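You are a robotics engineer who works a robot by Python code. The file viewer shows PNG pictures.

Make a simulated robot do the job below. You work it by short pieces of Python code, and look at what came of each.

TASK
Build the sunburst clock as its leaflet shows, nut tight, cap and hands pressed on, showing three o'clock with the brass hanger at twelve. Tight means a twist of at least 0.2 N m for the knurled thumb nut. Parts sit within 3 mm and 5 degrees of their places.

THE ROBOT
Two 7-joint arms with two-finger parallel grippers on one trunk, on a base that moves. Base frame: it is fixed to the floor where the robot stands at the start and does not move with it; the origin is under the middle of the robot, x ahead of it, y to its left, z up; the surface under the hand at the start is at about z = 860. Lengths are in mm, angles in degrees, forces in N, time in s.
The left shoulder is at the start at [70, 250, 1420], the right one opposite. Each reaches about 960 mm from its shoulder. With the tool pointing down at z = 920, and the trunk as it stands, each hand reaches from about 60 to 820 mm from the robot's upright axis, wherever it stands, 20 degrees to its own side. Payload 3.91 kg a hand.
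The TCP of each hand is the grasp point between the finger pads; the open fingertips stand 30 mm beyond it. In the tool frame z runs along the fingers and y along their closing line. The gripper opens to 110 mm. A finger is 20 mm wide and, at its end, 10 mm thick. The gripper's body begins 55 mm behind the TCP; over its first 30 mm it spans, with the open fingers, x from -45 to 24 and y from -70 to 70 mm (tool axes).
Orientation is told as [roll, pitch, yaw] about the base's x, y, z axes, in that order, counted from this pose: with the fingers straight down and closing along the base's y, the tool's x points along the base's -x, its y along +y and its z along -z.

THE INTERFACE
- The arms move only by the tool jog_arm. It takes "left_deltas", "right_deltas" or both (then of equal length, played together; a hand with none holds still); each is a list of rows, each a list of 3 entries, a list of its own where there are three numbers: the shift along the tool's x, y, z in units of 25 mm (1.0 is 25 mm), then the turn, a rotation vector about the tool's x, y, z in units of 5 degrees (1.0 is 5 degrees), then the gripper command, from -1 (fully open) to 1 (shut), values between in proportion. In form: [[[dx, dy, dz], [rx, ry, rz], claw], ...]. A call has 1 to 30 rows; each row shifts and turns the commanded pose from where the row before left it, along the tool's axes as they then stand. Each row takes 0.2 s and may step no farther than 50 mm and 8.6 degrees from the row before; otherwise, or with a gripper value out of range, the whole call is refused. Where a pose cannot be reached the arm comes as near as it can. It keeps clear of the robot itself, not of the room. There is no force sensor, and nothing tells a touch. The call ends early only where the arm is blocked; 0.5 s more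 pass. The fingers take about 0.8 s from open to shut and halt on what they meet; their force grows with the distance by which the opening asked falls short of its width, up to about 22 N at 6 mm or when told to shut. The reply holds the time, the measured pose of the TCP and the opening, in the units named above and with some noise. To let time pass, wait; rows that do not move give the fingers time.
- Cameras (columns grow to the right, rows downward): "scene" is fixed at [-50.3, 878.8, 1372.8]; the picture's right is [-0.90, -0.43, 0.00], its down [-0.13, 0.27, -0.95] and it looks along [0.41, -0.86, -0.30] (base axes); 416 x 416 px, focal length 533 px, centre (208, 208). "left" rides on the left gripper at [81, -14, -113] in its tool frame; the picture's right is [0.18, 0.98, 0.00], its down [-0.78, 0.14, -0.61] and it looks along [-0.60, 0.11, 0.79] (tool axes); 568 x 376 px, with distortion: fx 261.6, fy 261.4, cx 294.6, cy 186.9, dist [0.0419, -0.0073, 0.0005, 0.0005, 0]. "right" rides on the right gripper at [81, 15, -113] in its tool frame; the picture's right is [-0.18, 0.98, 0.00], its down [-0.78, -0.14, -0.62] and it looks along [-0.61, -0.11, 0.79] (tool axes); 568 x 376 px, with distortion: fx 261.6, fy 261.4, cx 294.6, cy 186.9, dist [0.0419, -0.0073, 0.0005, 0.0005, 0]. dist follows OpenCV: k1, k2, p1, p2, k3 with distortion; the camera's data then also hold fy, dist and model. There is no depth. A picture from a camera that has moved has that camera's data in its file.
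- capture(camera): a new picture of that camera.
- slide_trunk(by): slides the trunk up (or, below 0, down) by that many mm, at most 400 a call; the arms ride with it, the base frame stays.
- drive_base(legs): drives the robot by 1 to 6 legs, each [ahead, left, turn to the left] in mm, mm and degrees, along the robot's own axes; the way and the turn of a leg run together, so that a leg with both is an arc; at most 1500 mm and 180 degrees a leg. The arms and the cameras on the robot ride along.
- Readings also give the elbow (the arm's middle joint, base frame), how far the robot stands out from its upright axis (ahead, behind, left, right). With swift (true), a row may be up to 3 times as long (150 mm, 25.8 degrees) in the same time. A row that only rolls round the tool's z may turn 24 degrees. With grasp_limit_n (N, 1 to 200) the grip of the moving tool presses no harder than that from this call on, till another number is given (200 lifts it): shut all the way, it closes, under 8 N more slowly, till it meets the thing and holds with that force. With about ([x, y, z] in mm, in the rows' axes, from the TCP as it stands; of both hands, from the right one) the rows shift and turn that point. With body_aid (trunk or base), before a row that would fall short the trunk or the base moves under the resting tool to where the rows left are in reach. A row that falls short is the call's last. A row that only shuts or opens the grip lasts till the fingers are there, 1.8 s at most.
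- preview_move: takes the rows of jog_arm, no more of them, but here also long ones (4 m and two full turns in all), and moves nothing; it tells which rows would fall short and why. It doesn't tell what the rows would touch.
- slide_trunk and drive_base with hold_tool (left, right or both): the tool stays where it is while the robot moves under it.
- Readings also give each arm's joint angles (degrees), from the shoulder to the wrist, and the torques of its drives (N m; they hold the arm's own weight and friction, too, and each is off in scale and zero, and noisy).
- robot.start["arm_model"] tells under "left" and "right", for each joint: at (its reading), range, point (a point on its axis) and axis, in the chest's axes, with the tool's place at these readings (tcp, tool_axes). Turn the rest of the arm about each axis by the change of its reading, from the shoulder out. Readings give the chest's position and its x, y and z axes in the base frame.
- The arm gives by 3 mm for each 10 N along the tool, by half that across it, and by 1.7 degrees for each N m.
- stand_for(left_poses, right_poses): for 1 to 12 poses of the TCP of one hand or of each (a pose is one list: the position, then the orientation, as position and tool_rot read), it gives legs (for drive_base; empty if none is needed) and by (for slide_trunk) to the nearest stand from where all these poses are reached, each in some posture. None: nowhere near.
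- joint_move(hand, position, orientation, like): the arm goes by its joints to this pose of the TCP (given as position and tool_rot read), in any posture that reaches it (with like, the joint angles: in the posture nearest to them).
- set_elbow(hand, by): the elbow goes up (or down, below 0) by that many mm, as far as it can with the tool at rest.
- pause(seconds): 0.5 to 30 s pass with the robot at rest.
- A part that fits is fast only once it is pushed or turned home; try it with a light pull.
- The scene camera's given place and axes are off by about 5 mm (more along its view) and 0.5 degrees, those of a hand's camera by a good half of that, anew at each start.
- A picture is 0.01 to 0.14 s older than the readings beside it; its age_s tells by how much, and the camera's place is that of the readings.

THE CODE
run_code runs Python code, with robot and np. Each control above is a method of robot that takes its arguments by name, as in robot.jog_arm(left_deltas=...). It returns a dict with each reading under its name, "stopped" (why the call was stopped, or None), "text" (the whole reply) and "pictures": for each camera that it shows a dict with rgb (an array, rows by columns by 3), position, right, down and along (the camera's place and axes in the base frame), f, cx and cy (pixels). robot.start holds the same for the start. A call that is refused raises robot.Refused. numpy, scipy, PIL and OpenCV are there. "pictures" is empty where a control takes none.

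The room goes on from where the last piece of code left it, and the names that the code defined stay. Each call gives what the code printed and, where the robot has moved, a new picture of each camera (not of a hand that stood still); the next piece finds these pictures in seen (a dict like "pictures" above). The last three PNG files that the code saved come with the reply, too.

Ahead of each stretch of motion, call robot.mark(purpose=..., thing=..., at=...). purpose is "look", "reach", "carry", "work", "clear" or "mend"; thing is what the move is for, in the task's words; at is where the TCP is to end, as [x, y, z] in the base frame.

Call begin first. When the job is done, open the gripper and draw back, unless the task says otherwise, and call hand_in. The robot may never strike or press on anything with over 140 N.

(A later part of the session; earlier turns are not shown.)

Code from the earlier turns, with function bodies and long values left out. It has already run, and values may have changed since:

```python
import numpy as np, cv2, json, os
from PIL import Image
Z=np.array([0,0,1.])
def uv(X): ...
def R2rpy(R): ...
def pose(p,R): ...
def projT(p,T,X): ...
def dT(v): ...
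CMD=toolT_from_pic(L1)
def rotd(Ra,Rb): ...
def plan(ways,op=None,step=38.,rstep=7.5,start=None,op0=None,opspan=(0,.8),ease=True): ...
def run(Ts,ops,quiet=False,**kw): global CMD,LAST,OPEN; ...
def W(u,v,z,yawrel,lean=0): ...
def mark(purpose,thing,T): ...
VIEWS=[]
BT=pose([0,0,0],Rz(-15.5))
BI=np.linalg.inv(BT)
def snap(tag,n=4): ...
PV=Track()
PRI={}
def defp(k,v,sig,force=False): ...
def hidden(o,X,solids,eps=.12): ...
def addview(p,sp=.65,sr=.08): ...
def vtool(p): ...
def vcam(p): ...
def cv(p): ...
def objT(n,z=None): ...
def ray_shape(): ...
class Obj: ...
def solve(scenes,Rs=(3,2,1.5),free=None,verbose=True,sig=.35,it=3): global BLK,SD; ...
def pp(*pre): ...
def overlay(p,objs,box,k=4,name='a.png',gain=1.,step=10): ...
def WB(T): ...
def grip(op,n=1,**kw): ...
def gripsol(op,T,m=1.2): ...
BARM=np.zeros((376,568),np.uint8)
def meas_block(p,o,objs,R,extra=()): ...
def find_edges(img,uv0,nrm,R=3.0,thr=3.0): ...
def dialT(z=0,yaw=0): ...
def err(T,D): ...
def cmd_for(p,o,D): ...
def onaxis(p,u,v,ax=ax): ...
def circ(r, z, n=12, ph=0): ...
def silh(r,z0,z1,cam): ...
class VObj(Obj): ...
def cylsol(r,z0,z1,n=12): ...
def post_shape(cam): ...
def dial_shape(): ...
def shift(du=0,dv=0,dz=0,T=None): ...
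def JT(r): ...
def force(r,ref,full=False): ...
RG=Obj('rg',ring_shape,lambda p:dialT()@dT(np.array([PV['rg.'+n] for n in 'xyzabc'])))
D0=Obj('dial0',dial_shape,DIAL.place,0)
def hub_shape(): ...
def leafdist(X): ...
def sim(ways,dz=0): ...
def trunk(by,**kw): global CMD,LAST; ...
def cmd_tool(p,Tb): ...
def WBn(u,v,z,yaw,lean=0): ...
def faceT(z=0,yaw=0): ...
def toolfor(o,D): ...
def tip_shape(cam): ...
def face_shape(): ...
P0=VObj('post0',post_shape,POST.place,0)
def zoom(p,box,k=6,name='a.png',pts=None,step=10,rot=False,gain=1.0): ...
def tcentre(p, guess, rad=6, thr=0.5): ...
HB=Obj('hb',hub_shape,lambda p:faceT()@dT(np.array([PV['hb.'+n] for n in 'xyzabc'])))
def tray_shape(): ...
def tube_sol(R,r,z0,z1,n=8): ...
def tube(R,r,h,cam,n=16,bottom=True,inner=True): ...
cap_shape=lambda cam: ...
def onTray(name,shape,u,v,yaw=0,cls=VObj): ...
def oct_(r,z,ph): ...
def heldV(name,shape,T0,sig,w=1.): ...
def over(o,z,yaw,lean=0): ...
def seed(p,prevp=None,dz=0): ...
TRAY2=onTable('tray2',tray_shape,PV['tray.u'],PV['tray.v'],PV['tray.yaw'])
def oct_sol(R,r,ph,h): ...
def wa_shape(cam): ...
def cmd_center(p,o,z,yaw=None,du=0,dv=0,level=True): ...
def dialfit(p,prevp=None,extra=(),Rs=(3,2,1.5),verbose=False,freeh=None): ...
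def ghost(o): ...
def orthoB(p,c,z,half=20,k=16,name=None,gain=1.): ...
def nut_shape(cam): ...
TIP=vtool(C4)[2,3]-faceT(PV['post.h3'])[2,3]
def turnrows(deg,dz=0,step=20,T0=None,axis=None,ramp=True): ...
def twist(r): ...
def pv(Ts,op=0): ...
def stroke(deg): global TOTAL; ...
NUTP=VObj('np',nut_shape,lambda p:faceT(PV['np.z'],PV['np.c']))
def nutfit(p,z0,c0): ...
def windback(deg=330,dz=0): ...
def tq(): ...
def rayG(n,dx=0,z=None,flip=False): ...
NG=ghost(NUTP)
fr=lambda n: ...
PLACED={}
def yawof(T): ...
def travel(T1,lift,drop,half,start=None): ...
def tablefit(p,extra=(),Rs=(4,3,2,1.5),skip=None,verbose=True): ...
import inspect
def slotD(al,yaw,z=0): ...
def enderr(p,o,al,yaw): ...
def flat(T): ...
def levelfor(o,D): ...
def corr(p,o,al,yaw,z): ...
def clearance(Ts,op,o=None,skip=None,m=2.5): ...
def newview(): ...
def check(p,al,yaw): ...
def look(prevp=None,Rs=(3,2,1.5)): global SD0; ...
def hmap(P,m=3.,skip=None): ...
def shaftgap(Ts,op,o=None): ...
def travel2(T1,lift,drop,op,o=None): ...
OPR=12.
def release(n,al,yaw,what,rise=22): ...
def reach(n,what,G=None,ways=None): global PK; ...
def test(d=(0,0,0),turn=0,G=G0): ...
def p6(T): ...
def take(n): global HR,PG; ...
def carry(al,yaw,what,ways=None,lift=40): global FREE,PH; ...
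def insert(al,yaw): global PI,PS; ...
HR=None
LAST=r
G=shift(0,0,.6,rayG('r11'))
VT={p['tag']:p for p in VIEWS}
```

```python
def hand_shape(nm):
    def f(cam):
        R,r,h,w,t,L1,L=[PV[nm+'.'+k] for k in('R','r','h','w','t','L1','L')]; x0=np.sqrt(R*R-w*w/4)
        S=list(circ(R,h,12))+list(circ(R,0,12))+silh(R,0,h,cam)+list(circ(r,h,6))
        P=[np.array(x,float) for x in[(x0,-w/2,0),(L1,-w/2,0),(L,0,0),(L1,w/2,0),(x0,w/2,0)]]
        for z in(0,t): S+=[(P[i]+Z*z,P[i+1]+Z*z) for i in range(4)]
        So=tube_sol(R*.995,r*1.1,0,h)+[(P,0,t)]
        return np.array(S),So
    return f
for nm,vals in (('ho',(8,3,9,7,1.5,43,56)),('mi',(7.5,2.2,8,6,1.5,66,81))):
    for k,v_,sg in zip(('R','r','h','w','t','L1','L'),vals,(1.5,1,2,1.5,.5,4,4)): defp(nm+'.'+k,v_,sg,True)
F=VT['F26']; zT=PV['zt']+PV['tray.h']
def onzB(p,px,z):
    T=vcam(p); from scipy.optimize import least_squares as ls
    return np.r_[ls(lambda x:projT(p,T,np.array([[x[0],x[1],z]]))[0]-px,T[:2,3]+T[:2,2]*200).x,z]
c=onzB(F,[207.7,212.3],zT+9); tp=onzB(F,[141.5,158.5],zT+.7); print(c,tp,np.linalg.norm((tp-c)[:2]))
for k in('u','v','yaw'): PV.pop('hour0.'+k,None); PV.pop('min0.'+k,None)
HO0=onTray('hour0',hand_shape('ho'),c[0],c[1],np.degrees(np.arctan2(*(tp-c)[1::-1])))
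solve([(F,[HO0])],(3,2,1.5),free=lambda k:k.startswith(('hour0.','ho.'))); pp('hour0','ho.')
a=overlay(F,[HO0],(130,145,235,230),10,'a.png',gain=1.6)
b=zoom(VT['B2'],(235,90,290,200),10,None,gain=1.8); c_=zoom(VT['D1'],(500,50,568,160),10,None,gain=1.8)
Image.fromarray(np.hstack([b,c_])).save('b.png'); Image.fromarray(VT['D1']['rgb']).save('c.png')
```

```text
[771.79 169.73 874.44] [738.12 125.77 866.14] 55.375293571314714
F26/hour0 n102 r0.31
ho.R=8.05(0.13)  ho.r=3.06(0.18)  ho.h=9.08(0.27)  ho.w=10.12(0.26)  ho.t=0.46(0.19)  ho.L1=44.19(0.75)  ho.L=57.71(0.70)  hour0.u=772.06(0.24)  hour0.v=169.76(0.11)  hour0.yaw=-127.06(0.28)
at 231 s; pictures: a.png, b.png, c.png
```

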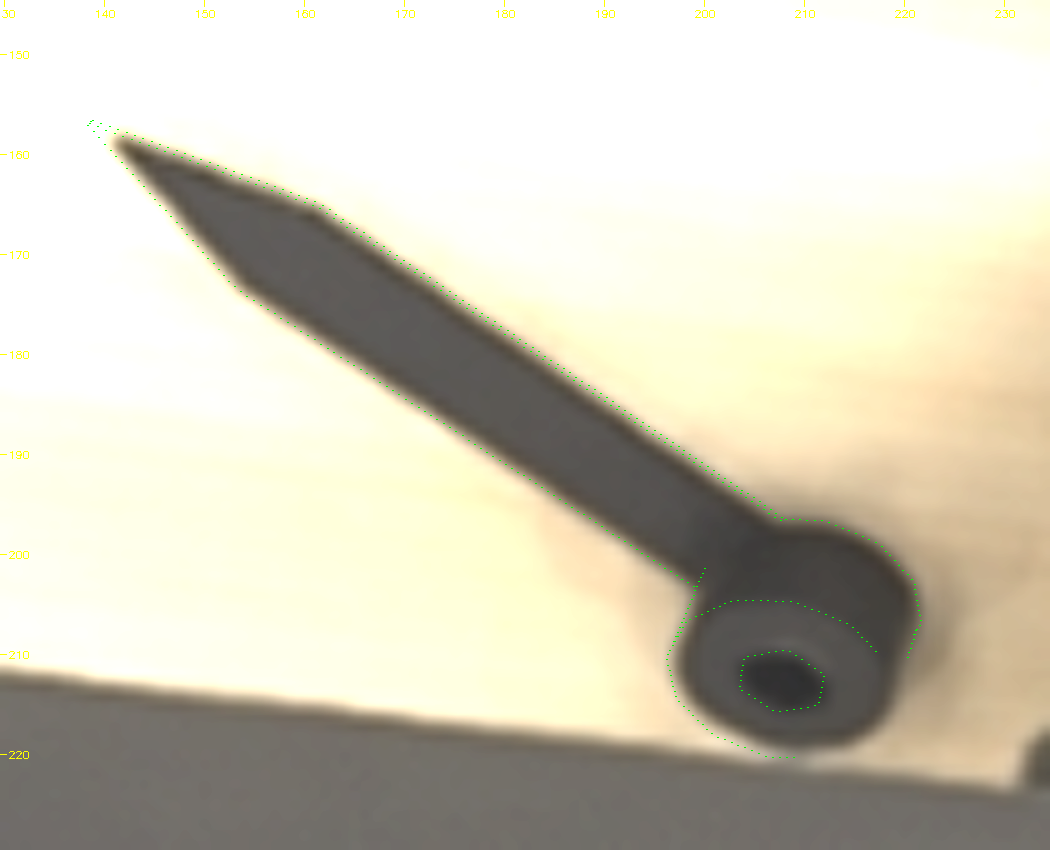

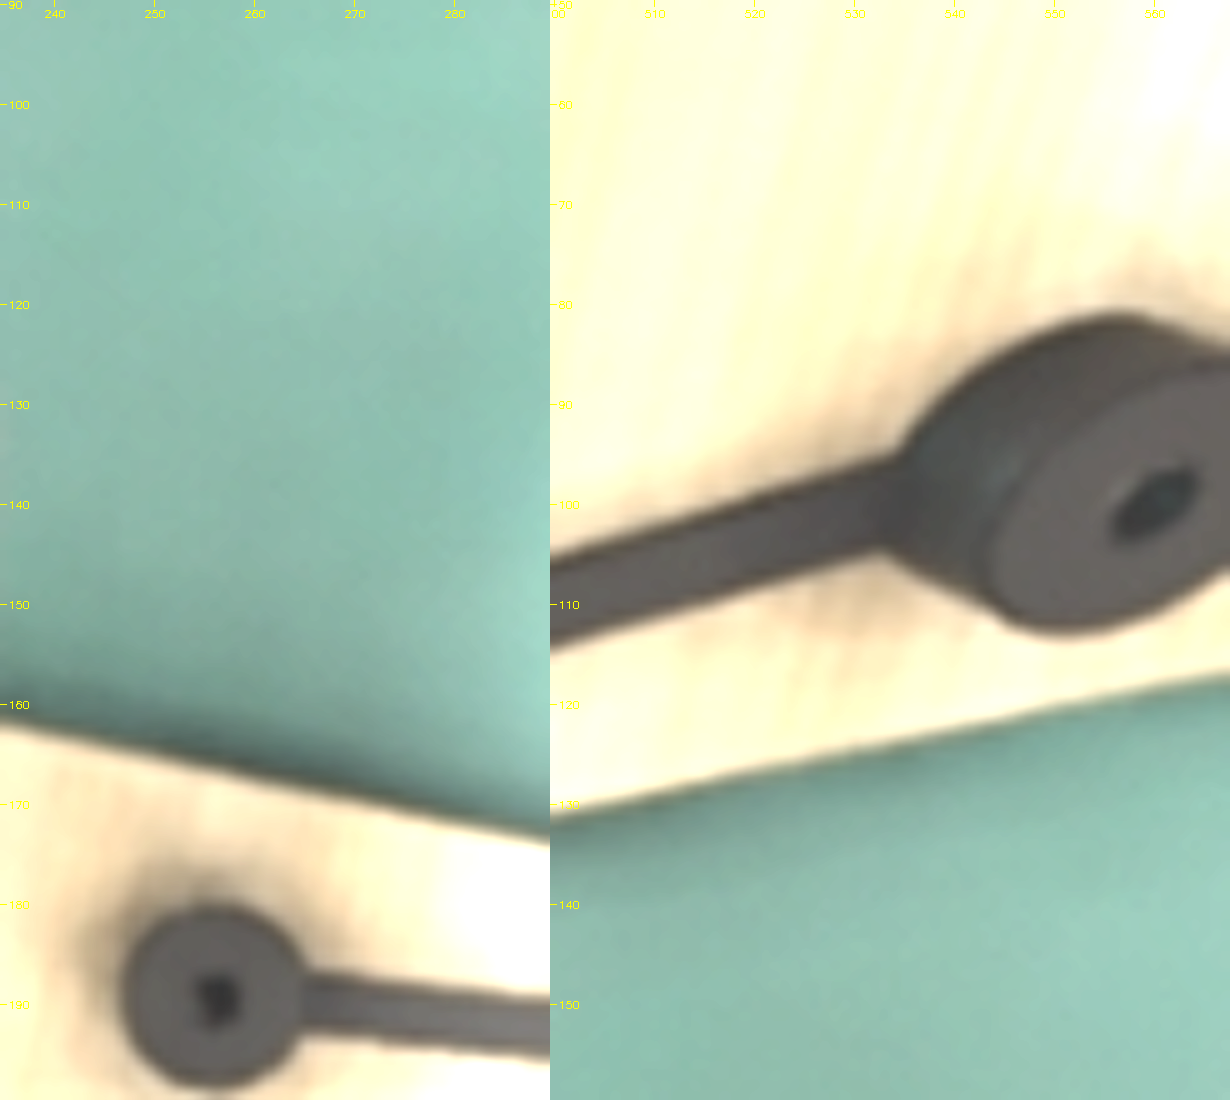

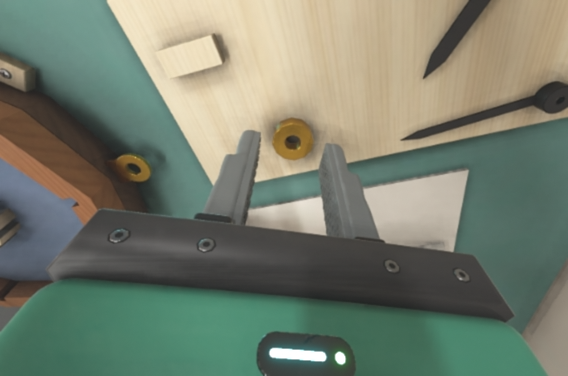

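```python
T=shift(0,0,66); mark('clear','pale ray',T)
run([CMD.copy(),shift(0,0,8),shift(0,0,28),shift(0,0,54),T],[OPR,OPR,OPR,20,27],quiet=True)
D_=slotD(210,30)
for k,sg in zip('xyzabc',(1,.5,1,1,1,.6)): defp('pr11.'+k,0,sg,True)
PLACED['r11']=Obj('pr11',ray_shape,lambda p,D=D_:D@dT(np.array([PV['pr11.'+k] for k in 'xyzabc']))); HR=None
Pa=look(None,(5,3,2,1.5)); print('before',vtool(Pa)[:3,3]-uv(CMD[:3,3]),rotd((BI@CMD)[:3,:3],vtool(Pa)[:3,:3]))
b0=LAST['robot x, y, heading']
mark('reach','hour hand',W(772,170,900,30))
r=robot.drive_base(legs=[[85,0,0]]); LAST=r; print(r['stopped'],b0,r['robot x, y, heading'],r['stands out'],uv(np.array(r['right_elbow'])))
Pb=newview(); d=Pb['tool']@np.linalg.inv(Pa['tool']); CMD=BT@d@BI@CMD; p_=uv(CMD[:3,3]); print(p_,R2rpy(CMD[:3,:3])); CMD=flat(CMD); Pb['cmd']=CMD.copy()
addview(Pb); seed(Pb); dialfit(Pb,None,[NG,D0]+list(PLACED.values()),Rs=(5,3,2,1.5),verbose=True)
print('after',vtool(Pb)[:3,3]-uv(CMD[:3,3]),rotd((BI@CMD)[:3,:3],vtool(Pb)[:3,:3]))
overlay(Pb,[RG,HB]+list(PLACED.values()),(150,0,480,220),4,'a.png')
```

```text
F71 tool-cmd [0.93 0.31 0.24] rot [-0.08 -0.03 -0.06]
F71/hb n55 r0.39  F71/rg n452 r0.29  F71/face n50 r1.02  F71/pr7 n78 r0.22  F71/pr4 n4 r0.84  F71/pr9 n97 r0.44  F71/pr3 n11 r0.53  F71/pr12 n43 r0.20  F71/pr1 n29 r0.51  F71/pr2 n29 r0.22  F71/pr5 n60 r0.27  F71/pr6 n77 r0.14  F71/pr10 n28 r0.32  F71/pr8 n62 r0.31  F71/pr11 n114 r0.52
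before [ 0.66 -0.02 -0.39] [-0.11 -0.09  0.09]
None [74.7, 97.9, -15.6] [160.3, 69.9, -15.5] [546.0, 290.0, 404.0, 628.0] [ 418.91 -431.34 1594.8 ]
F72 tool-cmd [86.13 -0.62 -0.09] rot [-0.13  0.03 -0.02]
[458.34  85.21 984.74] [ 0.06  0.06 14.55]
F72/hb n148 r0.44  F72/rg n370 r0.36  F72/face n86 r1.21  F72/pr7 n128 r0.30  F72/pr4 n75 r0.63  F72/pr9 n117 r0.29  F72/pr3 n69 r0.43  F72/pr12 n77 r0.62  F72/pr1 n17 r0.40  F72/pr2 n86 r0.20  F72/pr5 n118 r0.18  F72/pr6 n67 r0.32  F72/pr10 n102 r0.39  F72/pr8 n137 r0.41  F72/pr11 n93 r0.25
after [0.8  0.74 0.52] [-0.16 -0.24  0.03]
at 234 s; pictures: scene, right, left, a.png
```

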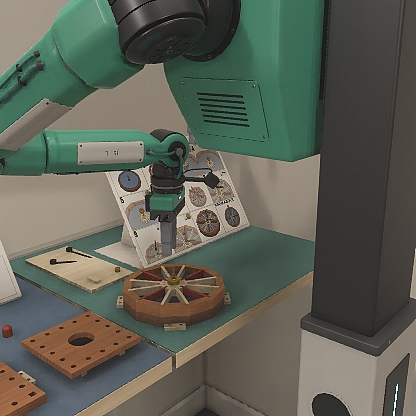

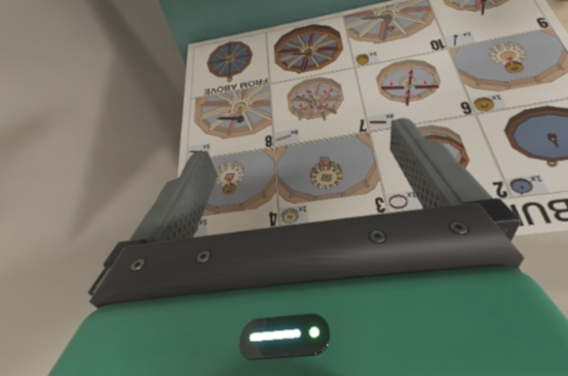

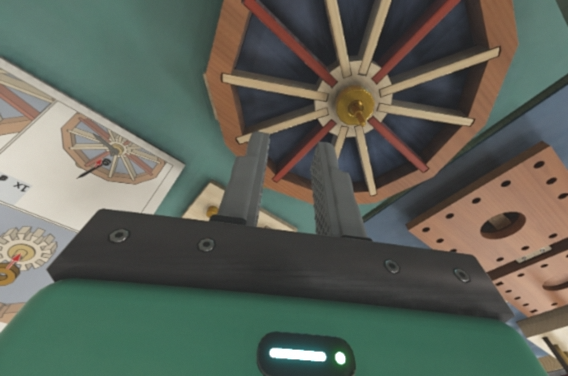

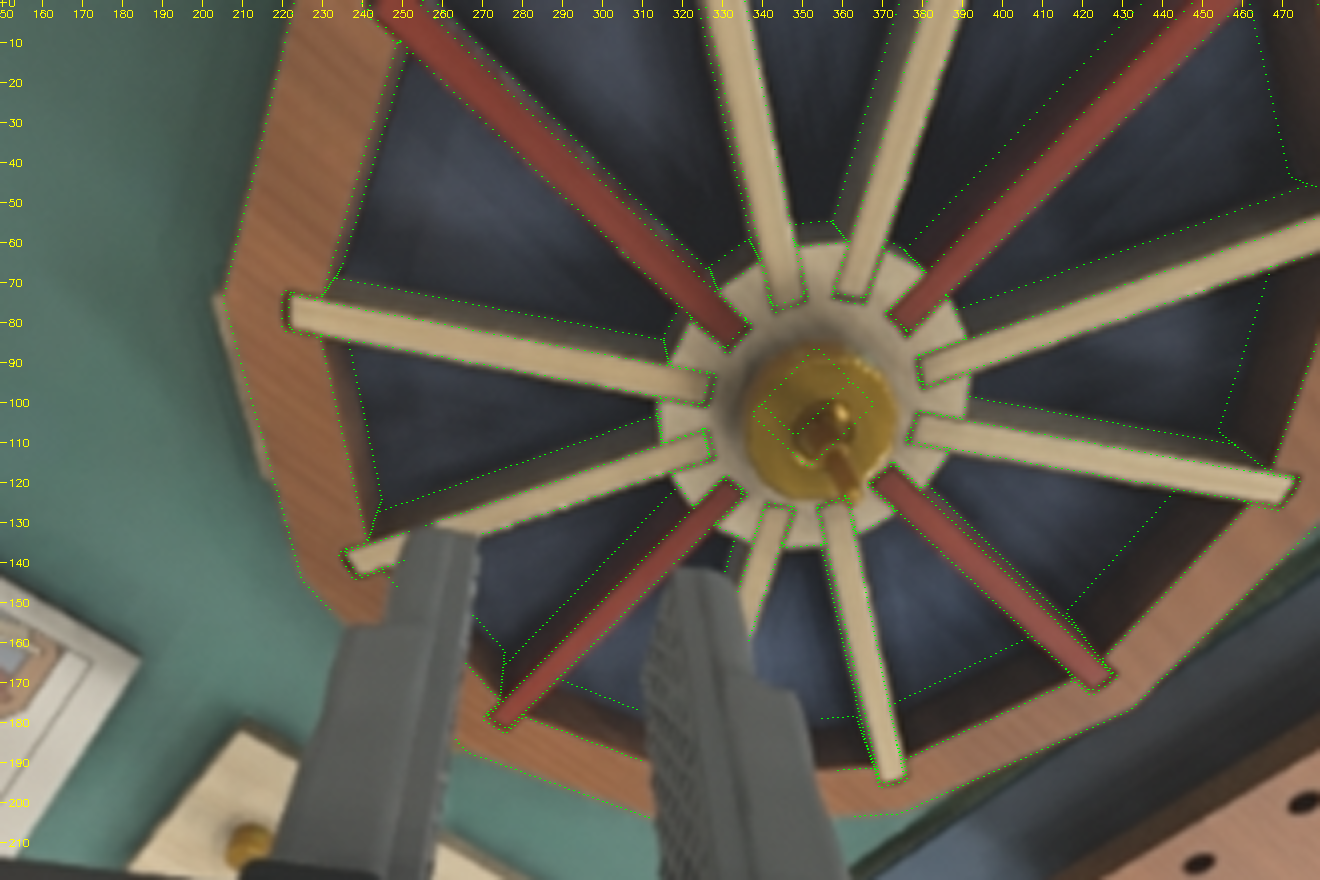

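```python
def boxpts(x0,x1,y0,y1,z0,z1,n=5): return np.array([[x,y,z] for x in np.linspace(x0,x1,n) for y in np.linspace(y0,y1,n) for z in np.linspace(z0,z1,n)])
GP=np.vstack([boxpts(-45,24,-62,62,-85,-55,6),boxpts(-48,45,-55,55,-150,-85),boxpts(45,108,-40,12,-150,-88),boxpts(-12,12,-32,32,-55,32),boxpts(-50,50,-50,50,-240,-150)])
def leafgap(Ts):
    A=[CMD]+list(Ts); best=np.array([999,999,999.])
    for a,b in zip(A,A[1:]):
        for f in(0,.5,1):
            T=BI@pose(a[:3,3]*(1-f)+b[:3,3]*f,(a if f<.6 else b)[:3,:3]); X=GP@T[:3,:3].T+T[:3,3]
            best=np.minimum(best,np.r_[leafdist(X),886-X[:,0].max()])
    return best.round()
zT=PV['zt']+PV['tray.h']
G=W(PV['hour0.u'],PV['hour0.v'],zT+TIP+2.5,30); Gh=shift(0,0,14,G)
ways=[W(610,148,968,30),shift(0,0,30,G),Gh]; Ts,ops=plan(ways,step=36); print(len(Ts),pv(Ts,27),leafgap(Ts)); sim(ways)
```

```text
11 every row is in reach [32. 61. 44.]
 sim [  65.   23. -100.  100. -117.   76.  -68.] 0.0 elbow [ 543.  499. 1257.] wrist [ 610.  148. 1158.] forearm to leaflets [161. 247.] wrist [105. 196.]
 sim [  65.   15.  -96.   66. -108.   70.  -95.] 0.0 elbow [ 560.  442. 1254.] wrist [ 772.  170. 1120.] forearm to leaflets [127. 130.] wrist [127. 137.]
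 sim [  64.   14.  -96.   63. -108.   68.  -96.] 0.0 elbow [ 557.  436. 1246.] wrist [ 772.  170. 1104.] forearm to leaflets [128. 125.] wrist [128. 137.]
at 234 s; pictures: scene
```

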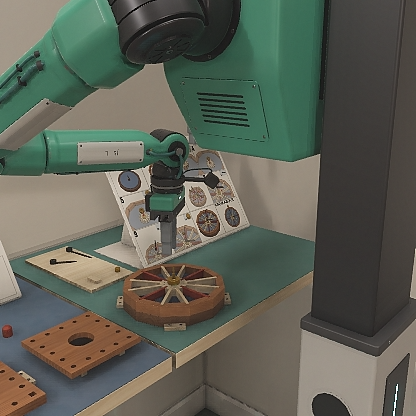

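```python
mark('reach','hour hand',G); run(Ts,ops)
H1=snap('H1'); addview(H1); seed(H1)
PV['ho.t']=1.2; PRI['ho.t']=(1.2,.3)
solve([(H1,[HO0,TRAY2])],(6,4,3,2,1.5),free=lambda k:k.startswith('H1.'))
print(vtool(H1)[:3,3]-uv(CMD[:3,3]),(np.linalg.inv(vtool(H1))@HO0.place(H1))[:3,3])
overlay(H1,[HO0,TRAY2],(240,40,400,190),8,'a.png',gain=1.3)
```

```text
t 237.2 cmd uv [772.06 169.76 913.78] rpy [ 0.   0.  14.5] open 26.9
   read-cmd [0.22 1.66 3.32] cam-cmd [0.22 1.66 3.32] rot [-0.1  0.  -0.1]
   q [64.7, 14.9, -96.6, 65.5, -108.2, 68.6, -94.3] tau [26.61, -0.46, 8.7, 3.09, 0.31, 0.34, -0.12] elbow [ 555.  443. 1249.] chest z 1418.2
H1 tool-cmd [0.23 1.46 2.49] rot [-0.09 -0.04 -0.06]
H1/hour0 n128 r0.59  H1/tray2 n243 r0.40
[0.26 0.38 1.54] [ 0.45 -0.31 49.89]
at 237 s; pictures: scene, left, a.png
```

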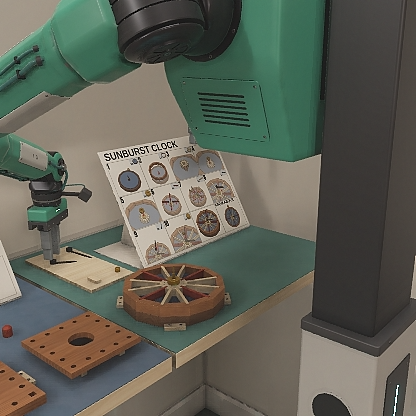

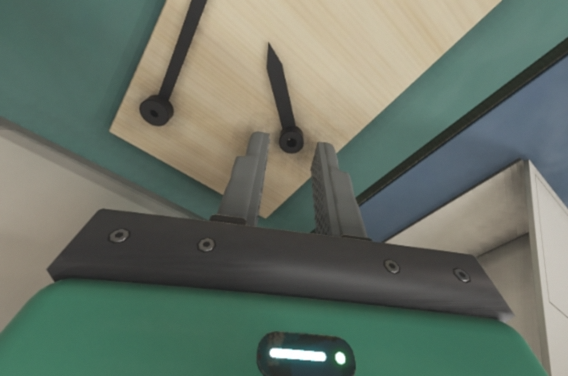

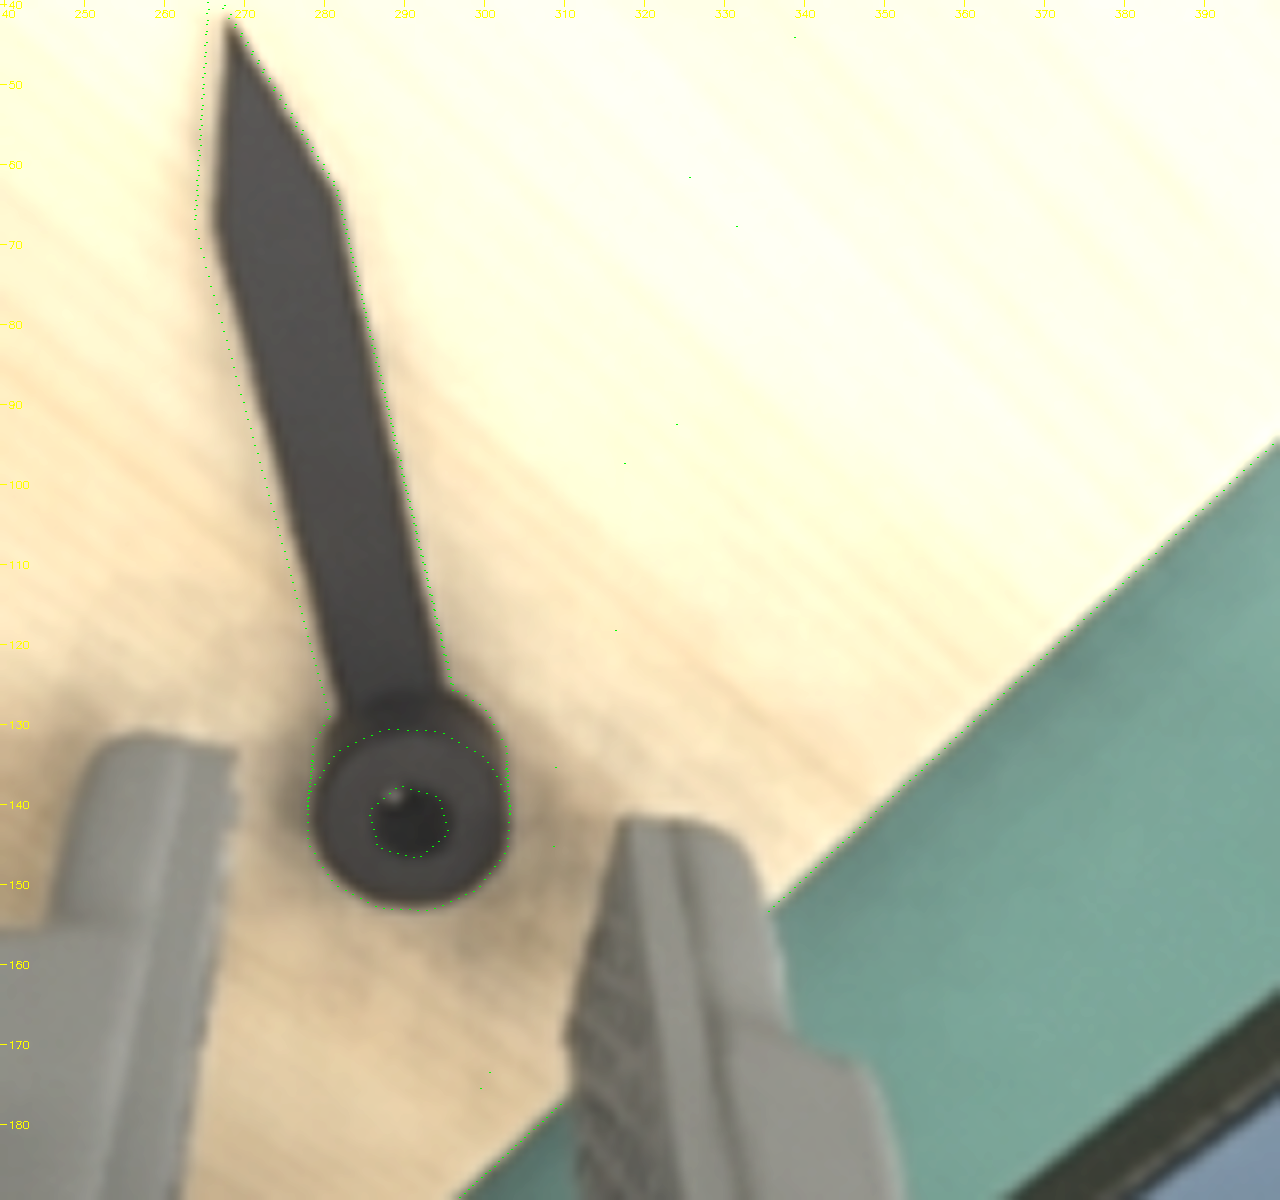

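```python
c=onzB(H1,[153.5,111.5],zT+9); tp=onzB(F,[71,132],zT+.7); print(c,tp,np.linalg.norm((tp-c)[:2]))
for k,v_,sg in zip(('R','r','h','w','t','L1','L'),(8,2.2,9,6,1.2,68,82),(1,1,1.5,1.5,.3,4,4)): defp('mi.'+k,v_,sg,True)
MI0=onTray('min0',hand_shape('mi'),c[0],c[1],np.degrees(np.arctan2(*(tp-c)[1::-1])))
PV['ho.w']=9
fr=lambda k:k.startswith(('H1.','hour0.','ho.','min0.','mi.','tray2.','F26.')) or k=='tray.L'
r12o=Obj('r12',ray_shape,lambda p:objT('r12',PV['zt']))
solve([(H1,[HO0,MI0,TRAY2]),(F,[HO0,MI0,TRAY2,r12o]),(VT['D1'],[HO0,MI0,TRAY2])],(3,2,1.5,1.2),free=fr); pp('hour0','ho.','min0','mi.','tray')
print(vtool(H1)[:3,3]-uv(CMD[:3,3]),(np.linalg.inv(vtool(H1))@HO0.place(H1))[:3,3])
overlay(H1,[HO0,MI0,TRAY2],(120,20,330,170),7,'a.png',gain=1.3)
overlay(VT['D1'],[HO0,MI0,TRAY2],(390,0,568,160),7,'b.png',gain=1.3)
```

```text
[808.38  96.61 874.44] [726.17  87.9  866.14] 82.6737641667846
H1/hour0 n157 r0.19  H1/min0 n187 r0.26  H1/tray2 n235 r0.24  F26/hour0 n100 r0.57  F26/min0 n92 r0.52  F26/tray2 n175 r0.50  F26/r12 n93 r0.44  D1/hour0 n107 r0.30  D1/min0 n189 r0.34  D1/tray2 n185 r0.10
tray.L=259.97(0.28)  tray.W=123.74(0.00)  tray.h=7.56(0.00)  tray.u=715.06(0.00)  tray.v=141.61(0.00)  tray.yaw=-0.03(0.00)  tray2.u=715.03(0.14)  tray2.v=140.04(0.08)  tray2.yaw=0.38(0.06)  ho.R=7.98(0.06)  ho.r=3.31(0.12)  ho.h=9.28(0.21)  ho.w=9.30(0.10)  ho.t=1.02(0.15)  ho.L1=44.02(0.34)  ho.L=56.56(0.33)  mi.R=8.00(0.05)  mi.r=2.16(0.10)  mi.h=9.10(0.16)  mi.w=6.47(0.09)  mi.t=0.45(0.13)  mi.L1=72.93(0.67)  mi.L=86.01(0.66)  hour0.u=771.78(0.13)  hour0.v=170.05(0.10)  hour0.yaw=-127.44(0.11)  min0.u=809.18(0.13)  min0.v=97.10(0.07)  min0.yaw=-173.66(0.08)
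[-0.03  0.48  1.8 ] [ 0.33 -0.15 50.14]
at 237 s; pictures: a.png, b.png
```

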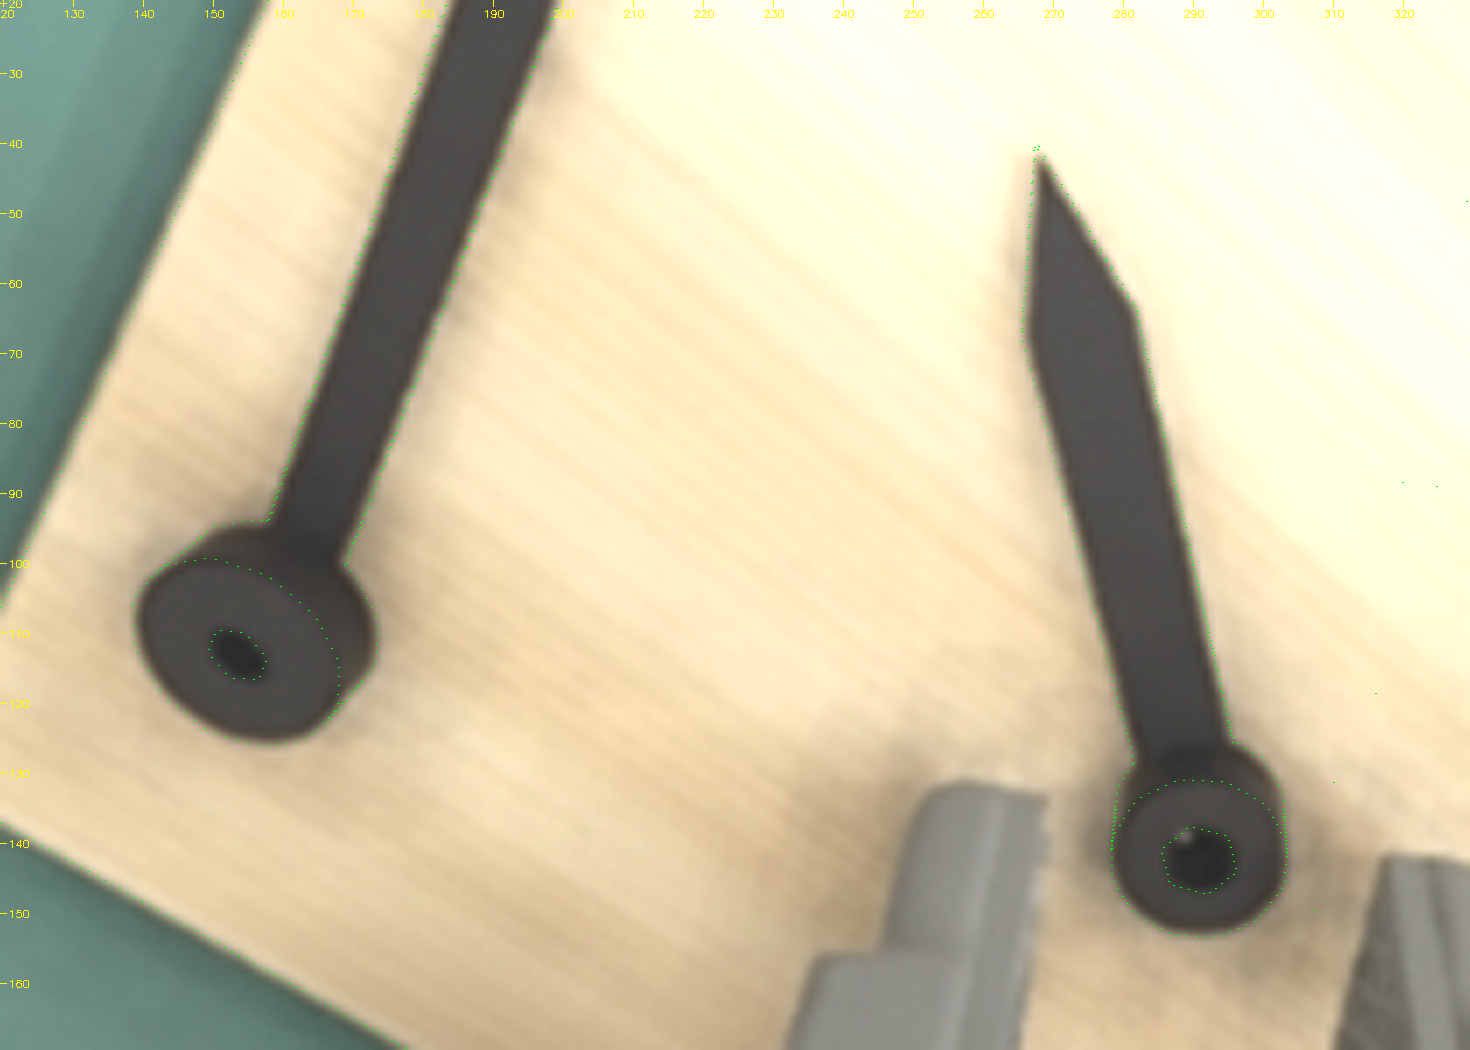

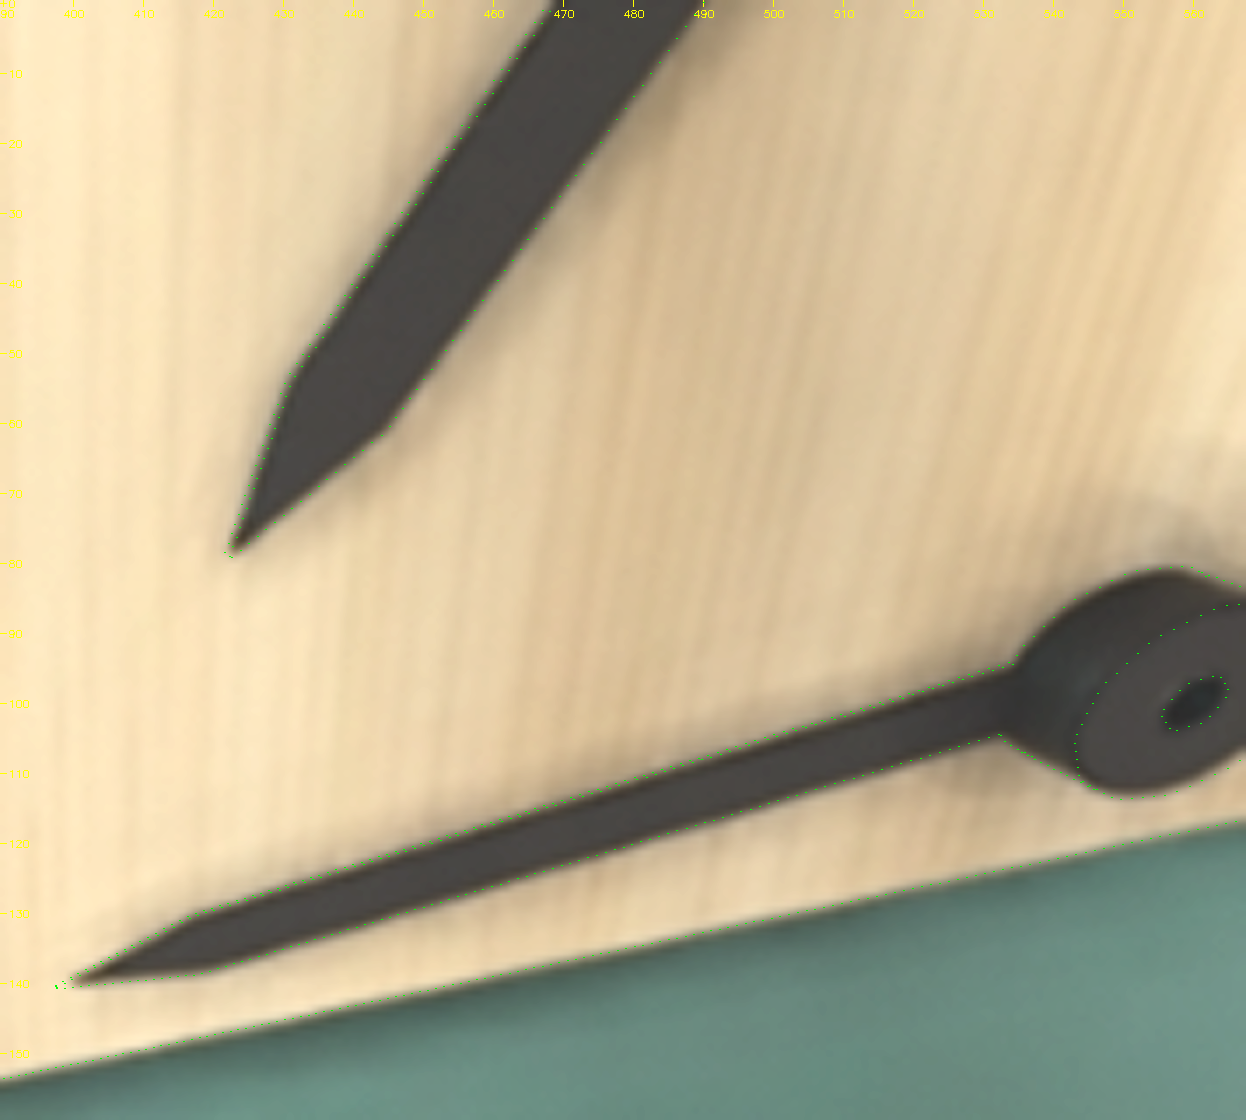

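```python
X=(np.linalg.inv(vtool(H1))@HO0.place(H1))[:3,3]
T=CMD@pose([X[0],X[1],X[2]-34.2],np.eye(3))
run([shift(0,0,10.5,T),shift(0,0,4,T),shift(0,0,.8,T),T],[27,26,25,24],quiet=True)
H2=snap('H2'); addview(H2); seed(H2,H1); solve([(H2,[HO0,MI0,TRAY2])],(3,2,1.5),free=lambda k:k.startswith('H2.'))
X=(np.linalg.inv(vtool(H2))@HO0.place(H2))[:3,3]; print(vtool(H2)[:3,3]-uv(CMD[:3,3]),X); assert 33<X[2]<35.5 and abs(X[1])<1.5
grip(0)
H3=snap('H3'); addview(H3); seed(H3,H2); solve([(H3,[ghost(HO0),MI0,TRAY2])],(3,2,1.5),free=lambda k:k.startswith('H3.'))
H=np.linalg.inv(vtool(H3))@HO0.place(H3); print(H[:3,3]); H[1,3]=0
HH=heldV('hho',hand_shape('ho'),H,(.5,.5,.3,.3,.3,1.5))
solve([(H3,[HH])],(3,2,1.5),free=lambda k:k.startswith('hho.')); pp('hho'); print(HH.rel()[:3,3])
overlay(H3,[HH,TRAY2],(230,30,350,180),8,'a.png',gain=1.3)
```

```text
H2 tool-cmd [0.87 1.56 1.5 ] rot [ 0.02 -0.   -0.11]
H2/hour0 n140 r0.24  H2/min0 n212 r0.26  H2/tray2 n261 r0.23
[0.29 1.08 1.25] [ 0.55 -0.26 33.66]
t 239.6 cmd uv [771.85 169.46 897.84] rpy [ 0.   0.  14.5] open 14.1
   read-cmd [-0.31  1.65  1.66] cam-cmd [-0.31  1.65  1.66] rot [-0.1  0.  -0.1]
   q [63.4, 13.9, -96.9, 63.1, -108.5, 67.1, -95.3] tau [26.65, -0.51, 8.13, 2.98, 0.29, 0.22, -0.14] elbow [ 555.  432. 1242.] chest z 1418.2
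H3 tool-cmd [0.54 1.24 1.56] rot [-0.11  0.05 -0.07]
H3/min0 n214 r0.26  H3/tray2 n250 r0.08
[-0.21  0.32 33.76]
H3/hho n69 r0.88
hho.x=0.22(0.18)  hho.y=-1.03(0.13)  hho.z=-0.42(0.26)  hho.a=-0.03(0.30)  hho.b=0.00(0.30)  hho.c=-0.18(0.20)
[ 0.38  0.87 34.19]
at 240 s; pictures: scene, left, a.png
```

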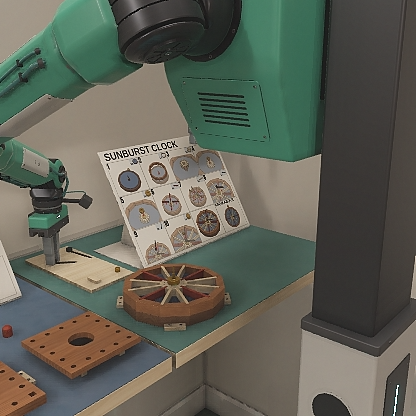

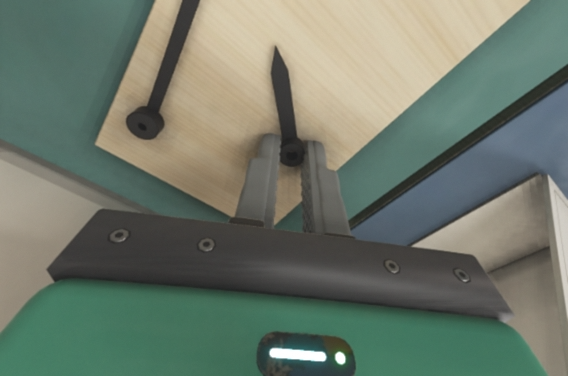

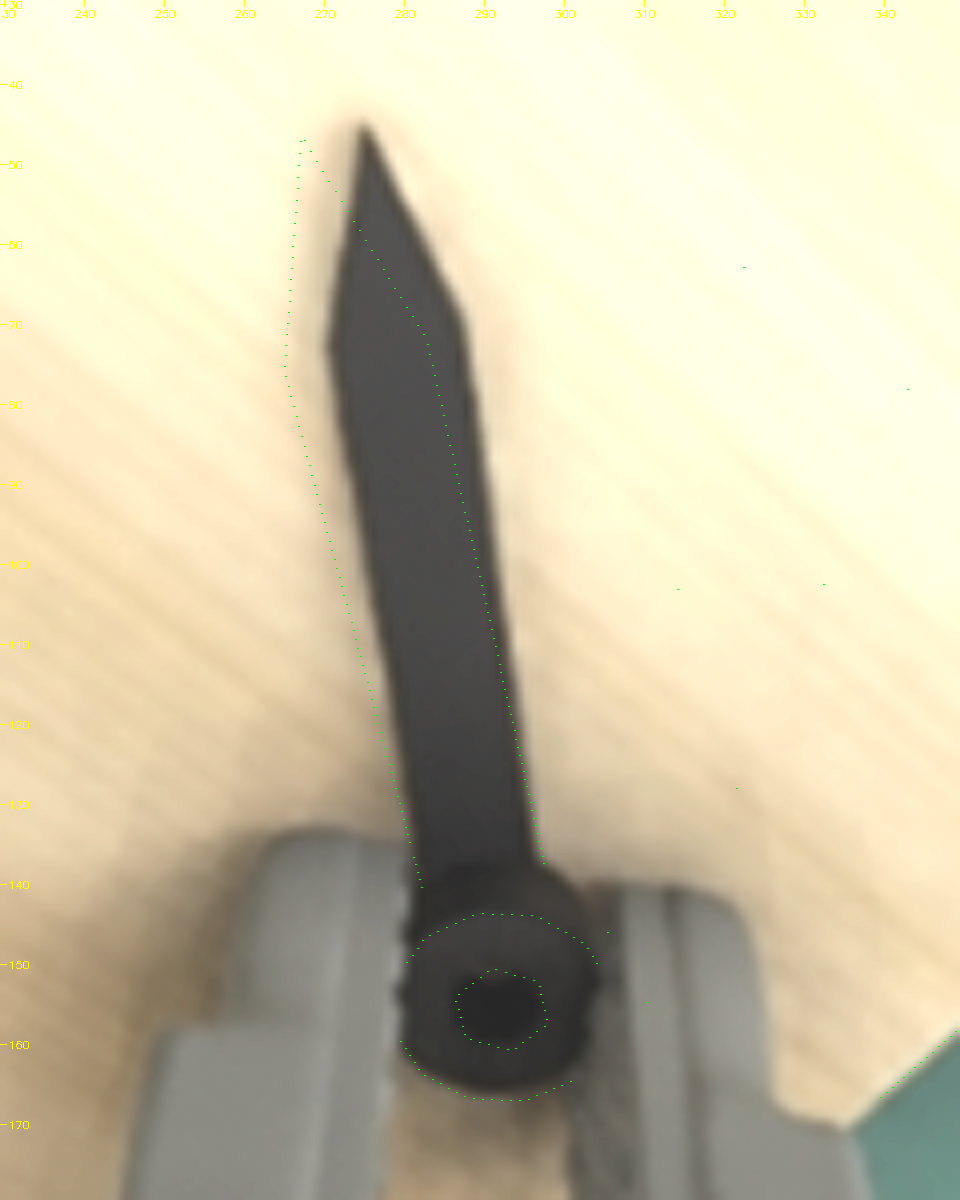

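```python
H=np.linalg.inv(vtool(H3))@HO0.place(H3); H[1,3]=0
HH=heldV('hho',hand_shape('ho'),H,(.7,.4,.3,.5,.5,6)); PV['hho.c']=4.5; PV['hho.x']=.3
solve([(H3,[HH])],(3,2,1.5,1.2),free=lambda k:k.startswith('hho.')); pp('hho'); print(HH.rel())
overlay(H3,[HH,TRAY2],(230,30,350,180),8,'a.png',gain=1.5)
```

```text
H3/hho n27 r0.52
hho.x=0.81(0.22)  hho.y=-0.54(0.17)  hho.z=-0.15(0.28)  hho.a=0.11(0.49)  hho.b=-0.02(0.48)  hho.c=5.19(0.29)
[[ 0.89 -0.46  0.    0.74]
 [-0.46 -0.89  0.    0.19]
 [-0.   -0.   -1.   33.91]
 [ 0.    0.    0.    1.  ]]
at 240 s; pictures: a.png
```

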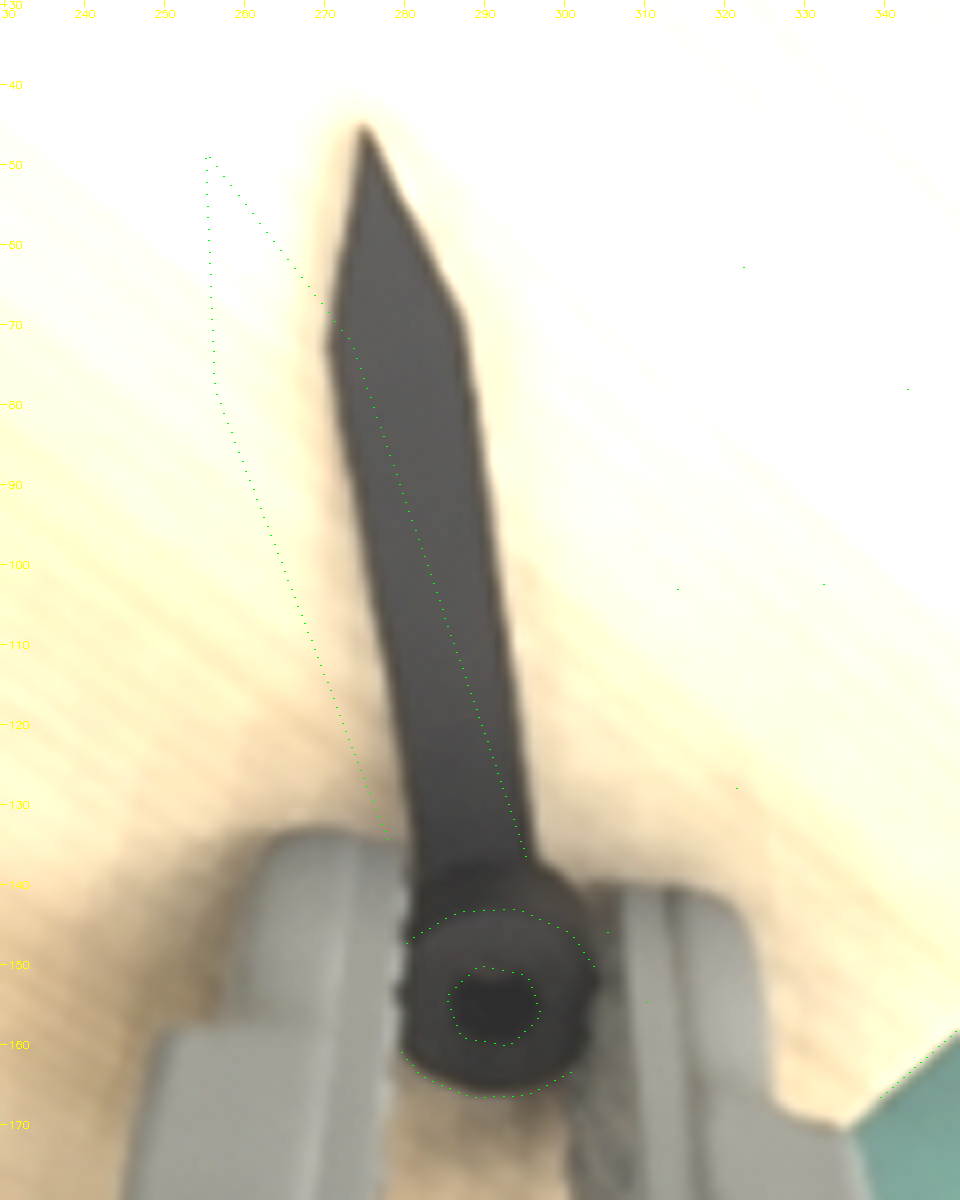

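```python
HH=heldV('hho',hand_shape('ho'),H,(.7,.4,.3,.5,.5,6)); PV['hho.c']=-5; PV['hho.x']=.5
solve([(H3,[HH])],(3,2,1.5,1.2),free=lambda k:k.startswith('hho.')); pp('hho'); print(HH.rel())
overlay(H3,[HH,TRAY2],(230,30,350,180),8,'a.png',gain=1.5)
R_=HH.rel(); print('blade vs tool x',np.degrees(np.arctan2(R_[1,0],R_[0,0])))
Dh=faceT(57,-90); T1=levelfor(HH,Dh); print(uv(T1[:3,3]),yawof(T1))
ways=[shift(0,0,22),W(620,155,960,45),shift(28,6,9,T1),shift(0,0,3,T1)]; Ts,ops=plan(ways,step=36); Ts.append(T1); ops.append(0); print(len(Ts),pv(Ts,0),leafgap(Ts))
for T in Ts: print(uv(T[:3,3]),round(yawof(T),1))
```

```text
H3/hho n147 r0.17
hho.x=0.89(0.15)  hho.y=-0.29(0.10)  hho.z=-0.14(0.24)  hho.a=0.16(0.48)  hho.b=-0.03(0.48)  hho.c=-4.77(0.15)
[[ 0.95 -0.3   0.    0.72]
 [-0.3  -0.95  0.   -0.08]
 [-0.   -0.   -1.   33.9 ]
 [ 0.    0.    0.    1.  ]]
blade vs tool x -17.73263560926945
[422.43 114.61 976.21] 72.38005666900064
13 every row is in reach [27. 62. 44.]
[771.85 169.46 917.31] 30.0
[760.56 168.76 932.9 ] 33.0
[727.42 166.43 943.24] 36.5
[683.11 162.69 950.66] 39.9
[638.53 157.76 956.88] 43.3
[602.19 151.87 963.52] 47.9
[567.26 145.2  970.6 ] 53.5
[532.18 138.02 977.18] 59.2
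[497.09 130.56 982.29] 64.8
[462.18 123.09 985.  ] 70.5
[434.48 117.21 982.63] 72.4
[422.43 114.61 979.21] 72.4
[422.43 114.61 976.21] 72.4
at 240 s; pictures: scene, a.png
```

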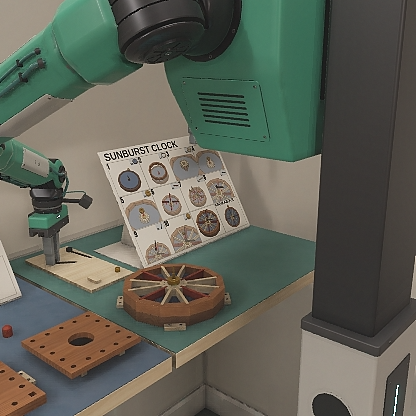

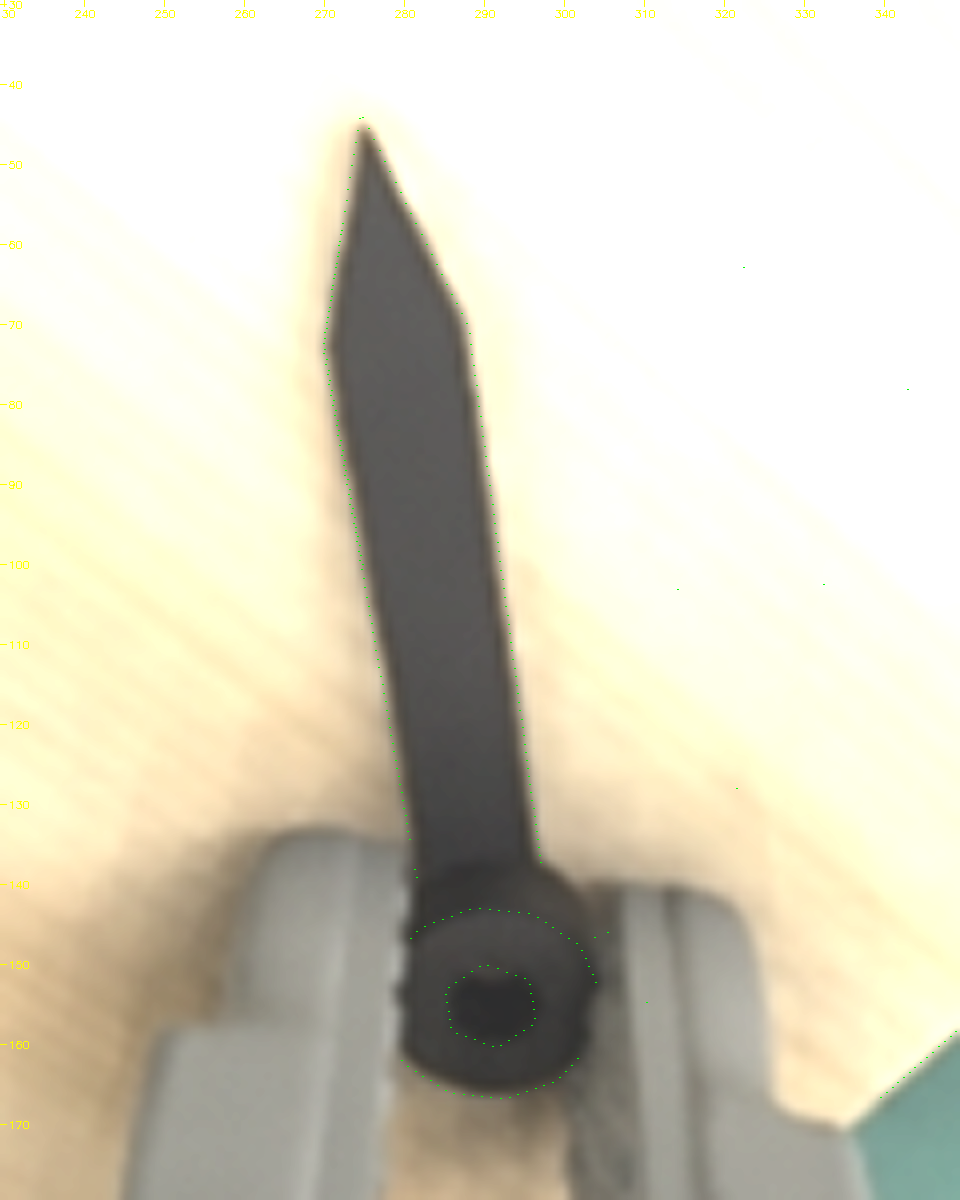

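```python
mark('carry','hour hand',shift(0,0,-29,T1)); run(Ts,ops); FREE=[LAST]
def look2(tag,o,prevp=None,Rs=(3,2,1.5),extra=(),fit=True):
    global SD0
    p=snap(tag); addview(p); seed(p,prevp); dialfit(p,None,[NG,D0]+([ghost(o)] if o else [])+list(PLACED.values())+list(extra),Rs=Rs,verbose=False); SD0=dict(SD)
    print('   actual-cmd',vtool(p)[:3,3]-uv(p['cmd'][:3,3]),'sd',np.array([SD0.get(tag+'.'+k,9) for k in 'xyz']))
    if o and fit:
        solve([(p,[o])],(2,1.5,1.2),free=lambda k:k.startswith(o.name+'.'),verbose=True); print('   held',np.array([PV[o.name+'.'+k] for k in 'xyzabc']))
    if o:
        E=np.linalg.inv(faceT())@o.place(p); print('   part on dial',E[:3,3],'yaw %.2f'%np.degrees(np.arctan2(E[1,0],E[0,0])),'tilt',np.degrees(E[:2,2]))
    return p
for k,sg in zip('xyzabc',(.3,.2,.4,.4,.4,2)): PRI['hho.'+k]=(PV['hho.'+k],sg)
H4=look2('H4',HH,None,(6,4,3,2,1.5))
overlay(H4,[HH,HB,P0,NUTP],(230,30,350,180),8,'a.png',gain=1.5)
```

```text
t 242.5 cmd uv [422.43 114.61 976.21] rpy [ 0.    0.   56.88] open 14.2
   read-cmd [ 0.43 -0.04  1.49] cam-cmd [ 0.43 -0.04  1.49] rot [ 0.2  -0.2  -0.02]
   q [51.9, 19.6, -100.9, 122.0, -133.2, 90.7, -1.7] tau [16.1, -1.43, 7.0, 7.39, 0.26, 0.14, -0.18] elbow [ 504.  476. 1178.] chest z 1418.1
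H4 tool-cmd [ 0.2  -0.03  1.32] rot [ 0.2  -0.21 -0.06]
   actual-cmd [-0.14 -0.79  1.51] sd [0.08 0.08 0.07]
H4/hho n139 r0.41
   held [ 0.84 -0.33 -0.25  0.15 -0.   -4.43]
   part on dial [ 0.1  -0.58 58.4 ] yaw -89.73 tilt [-0.73 -0.3 ]
at 243 s; pictures: scene, left, a.png
```

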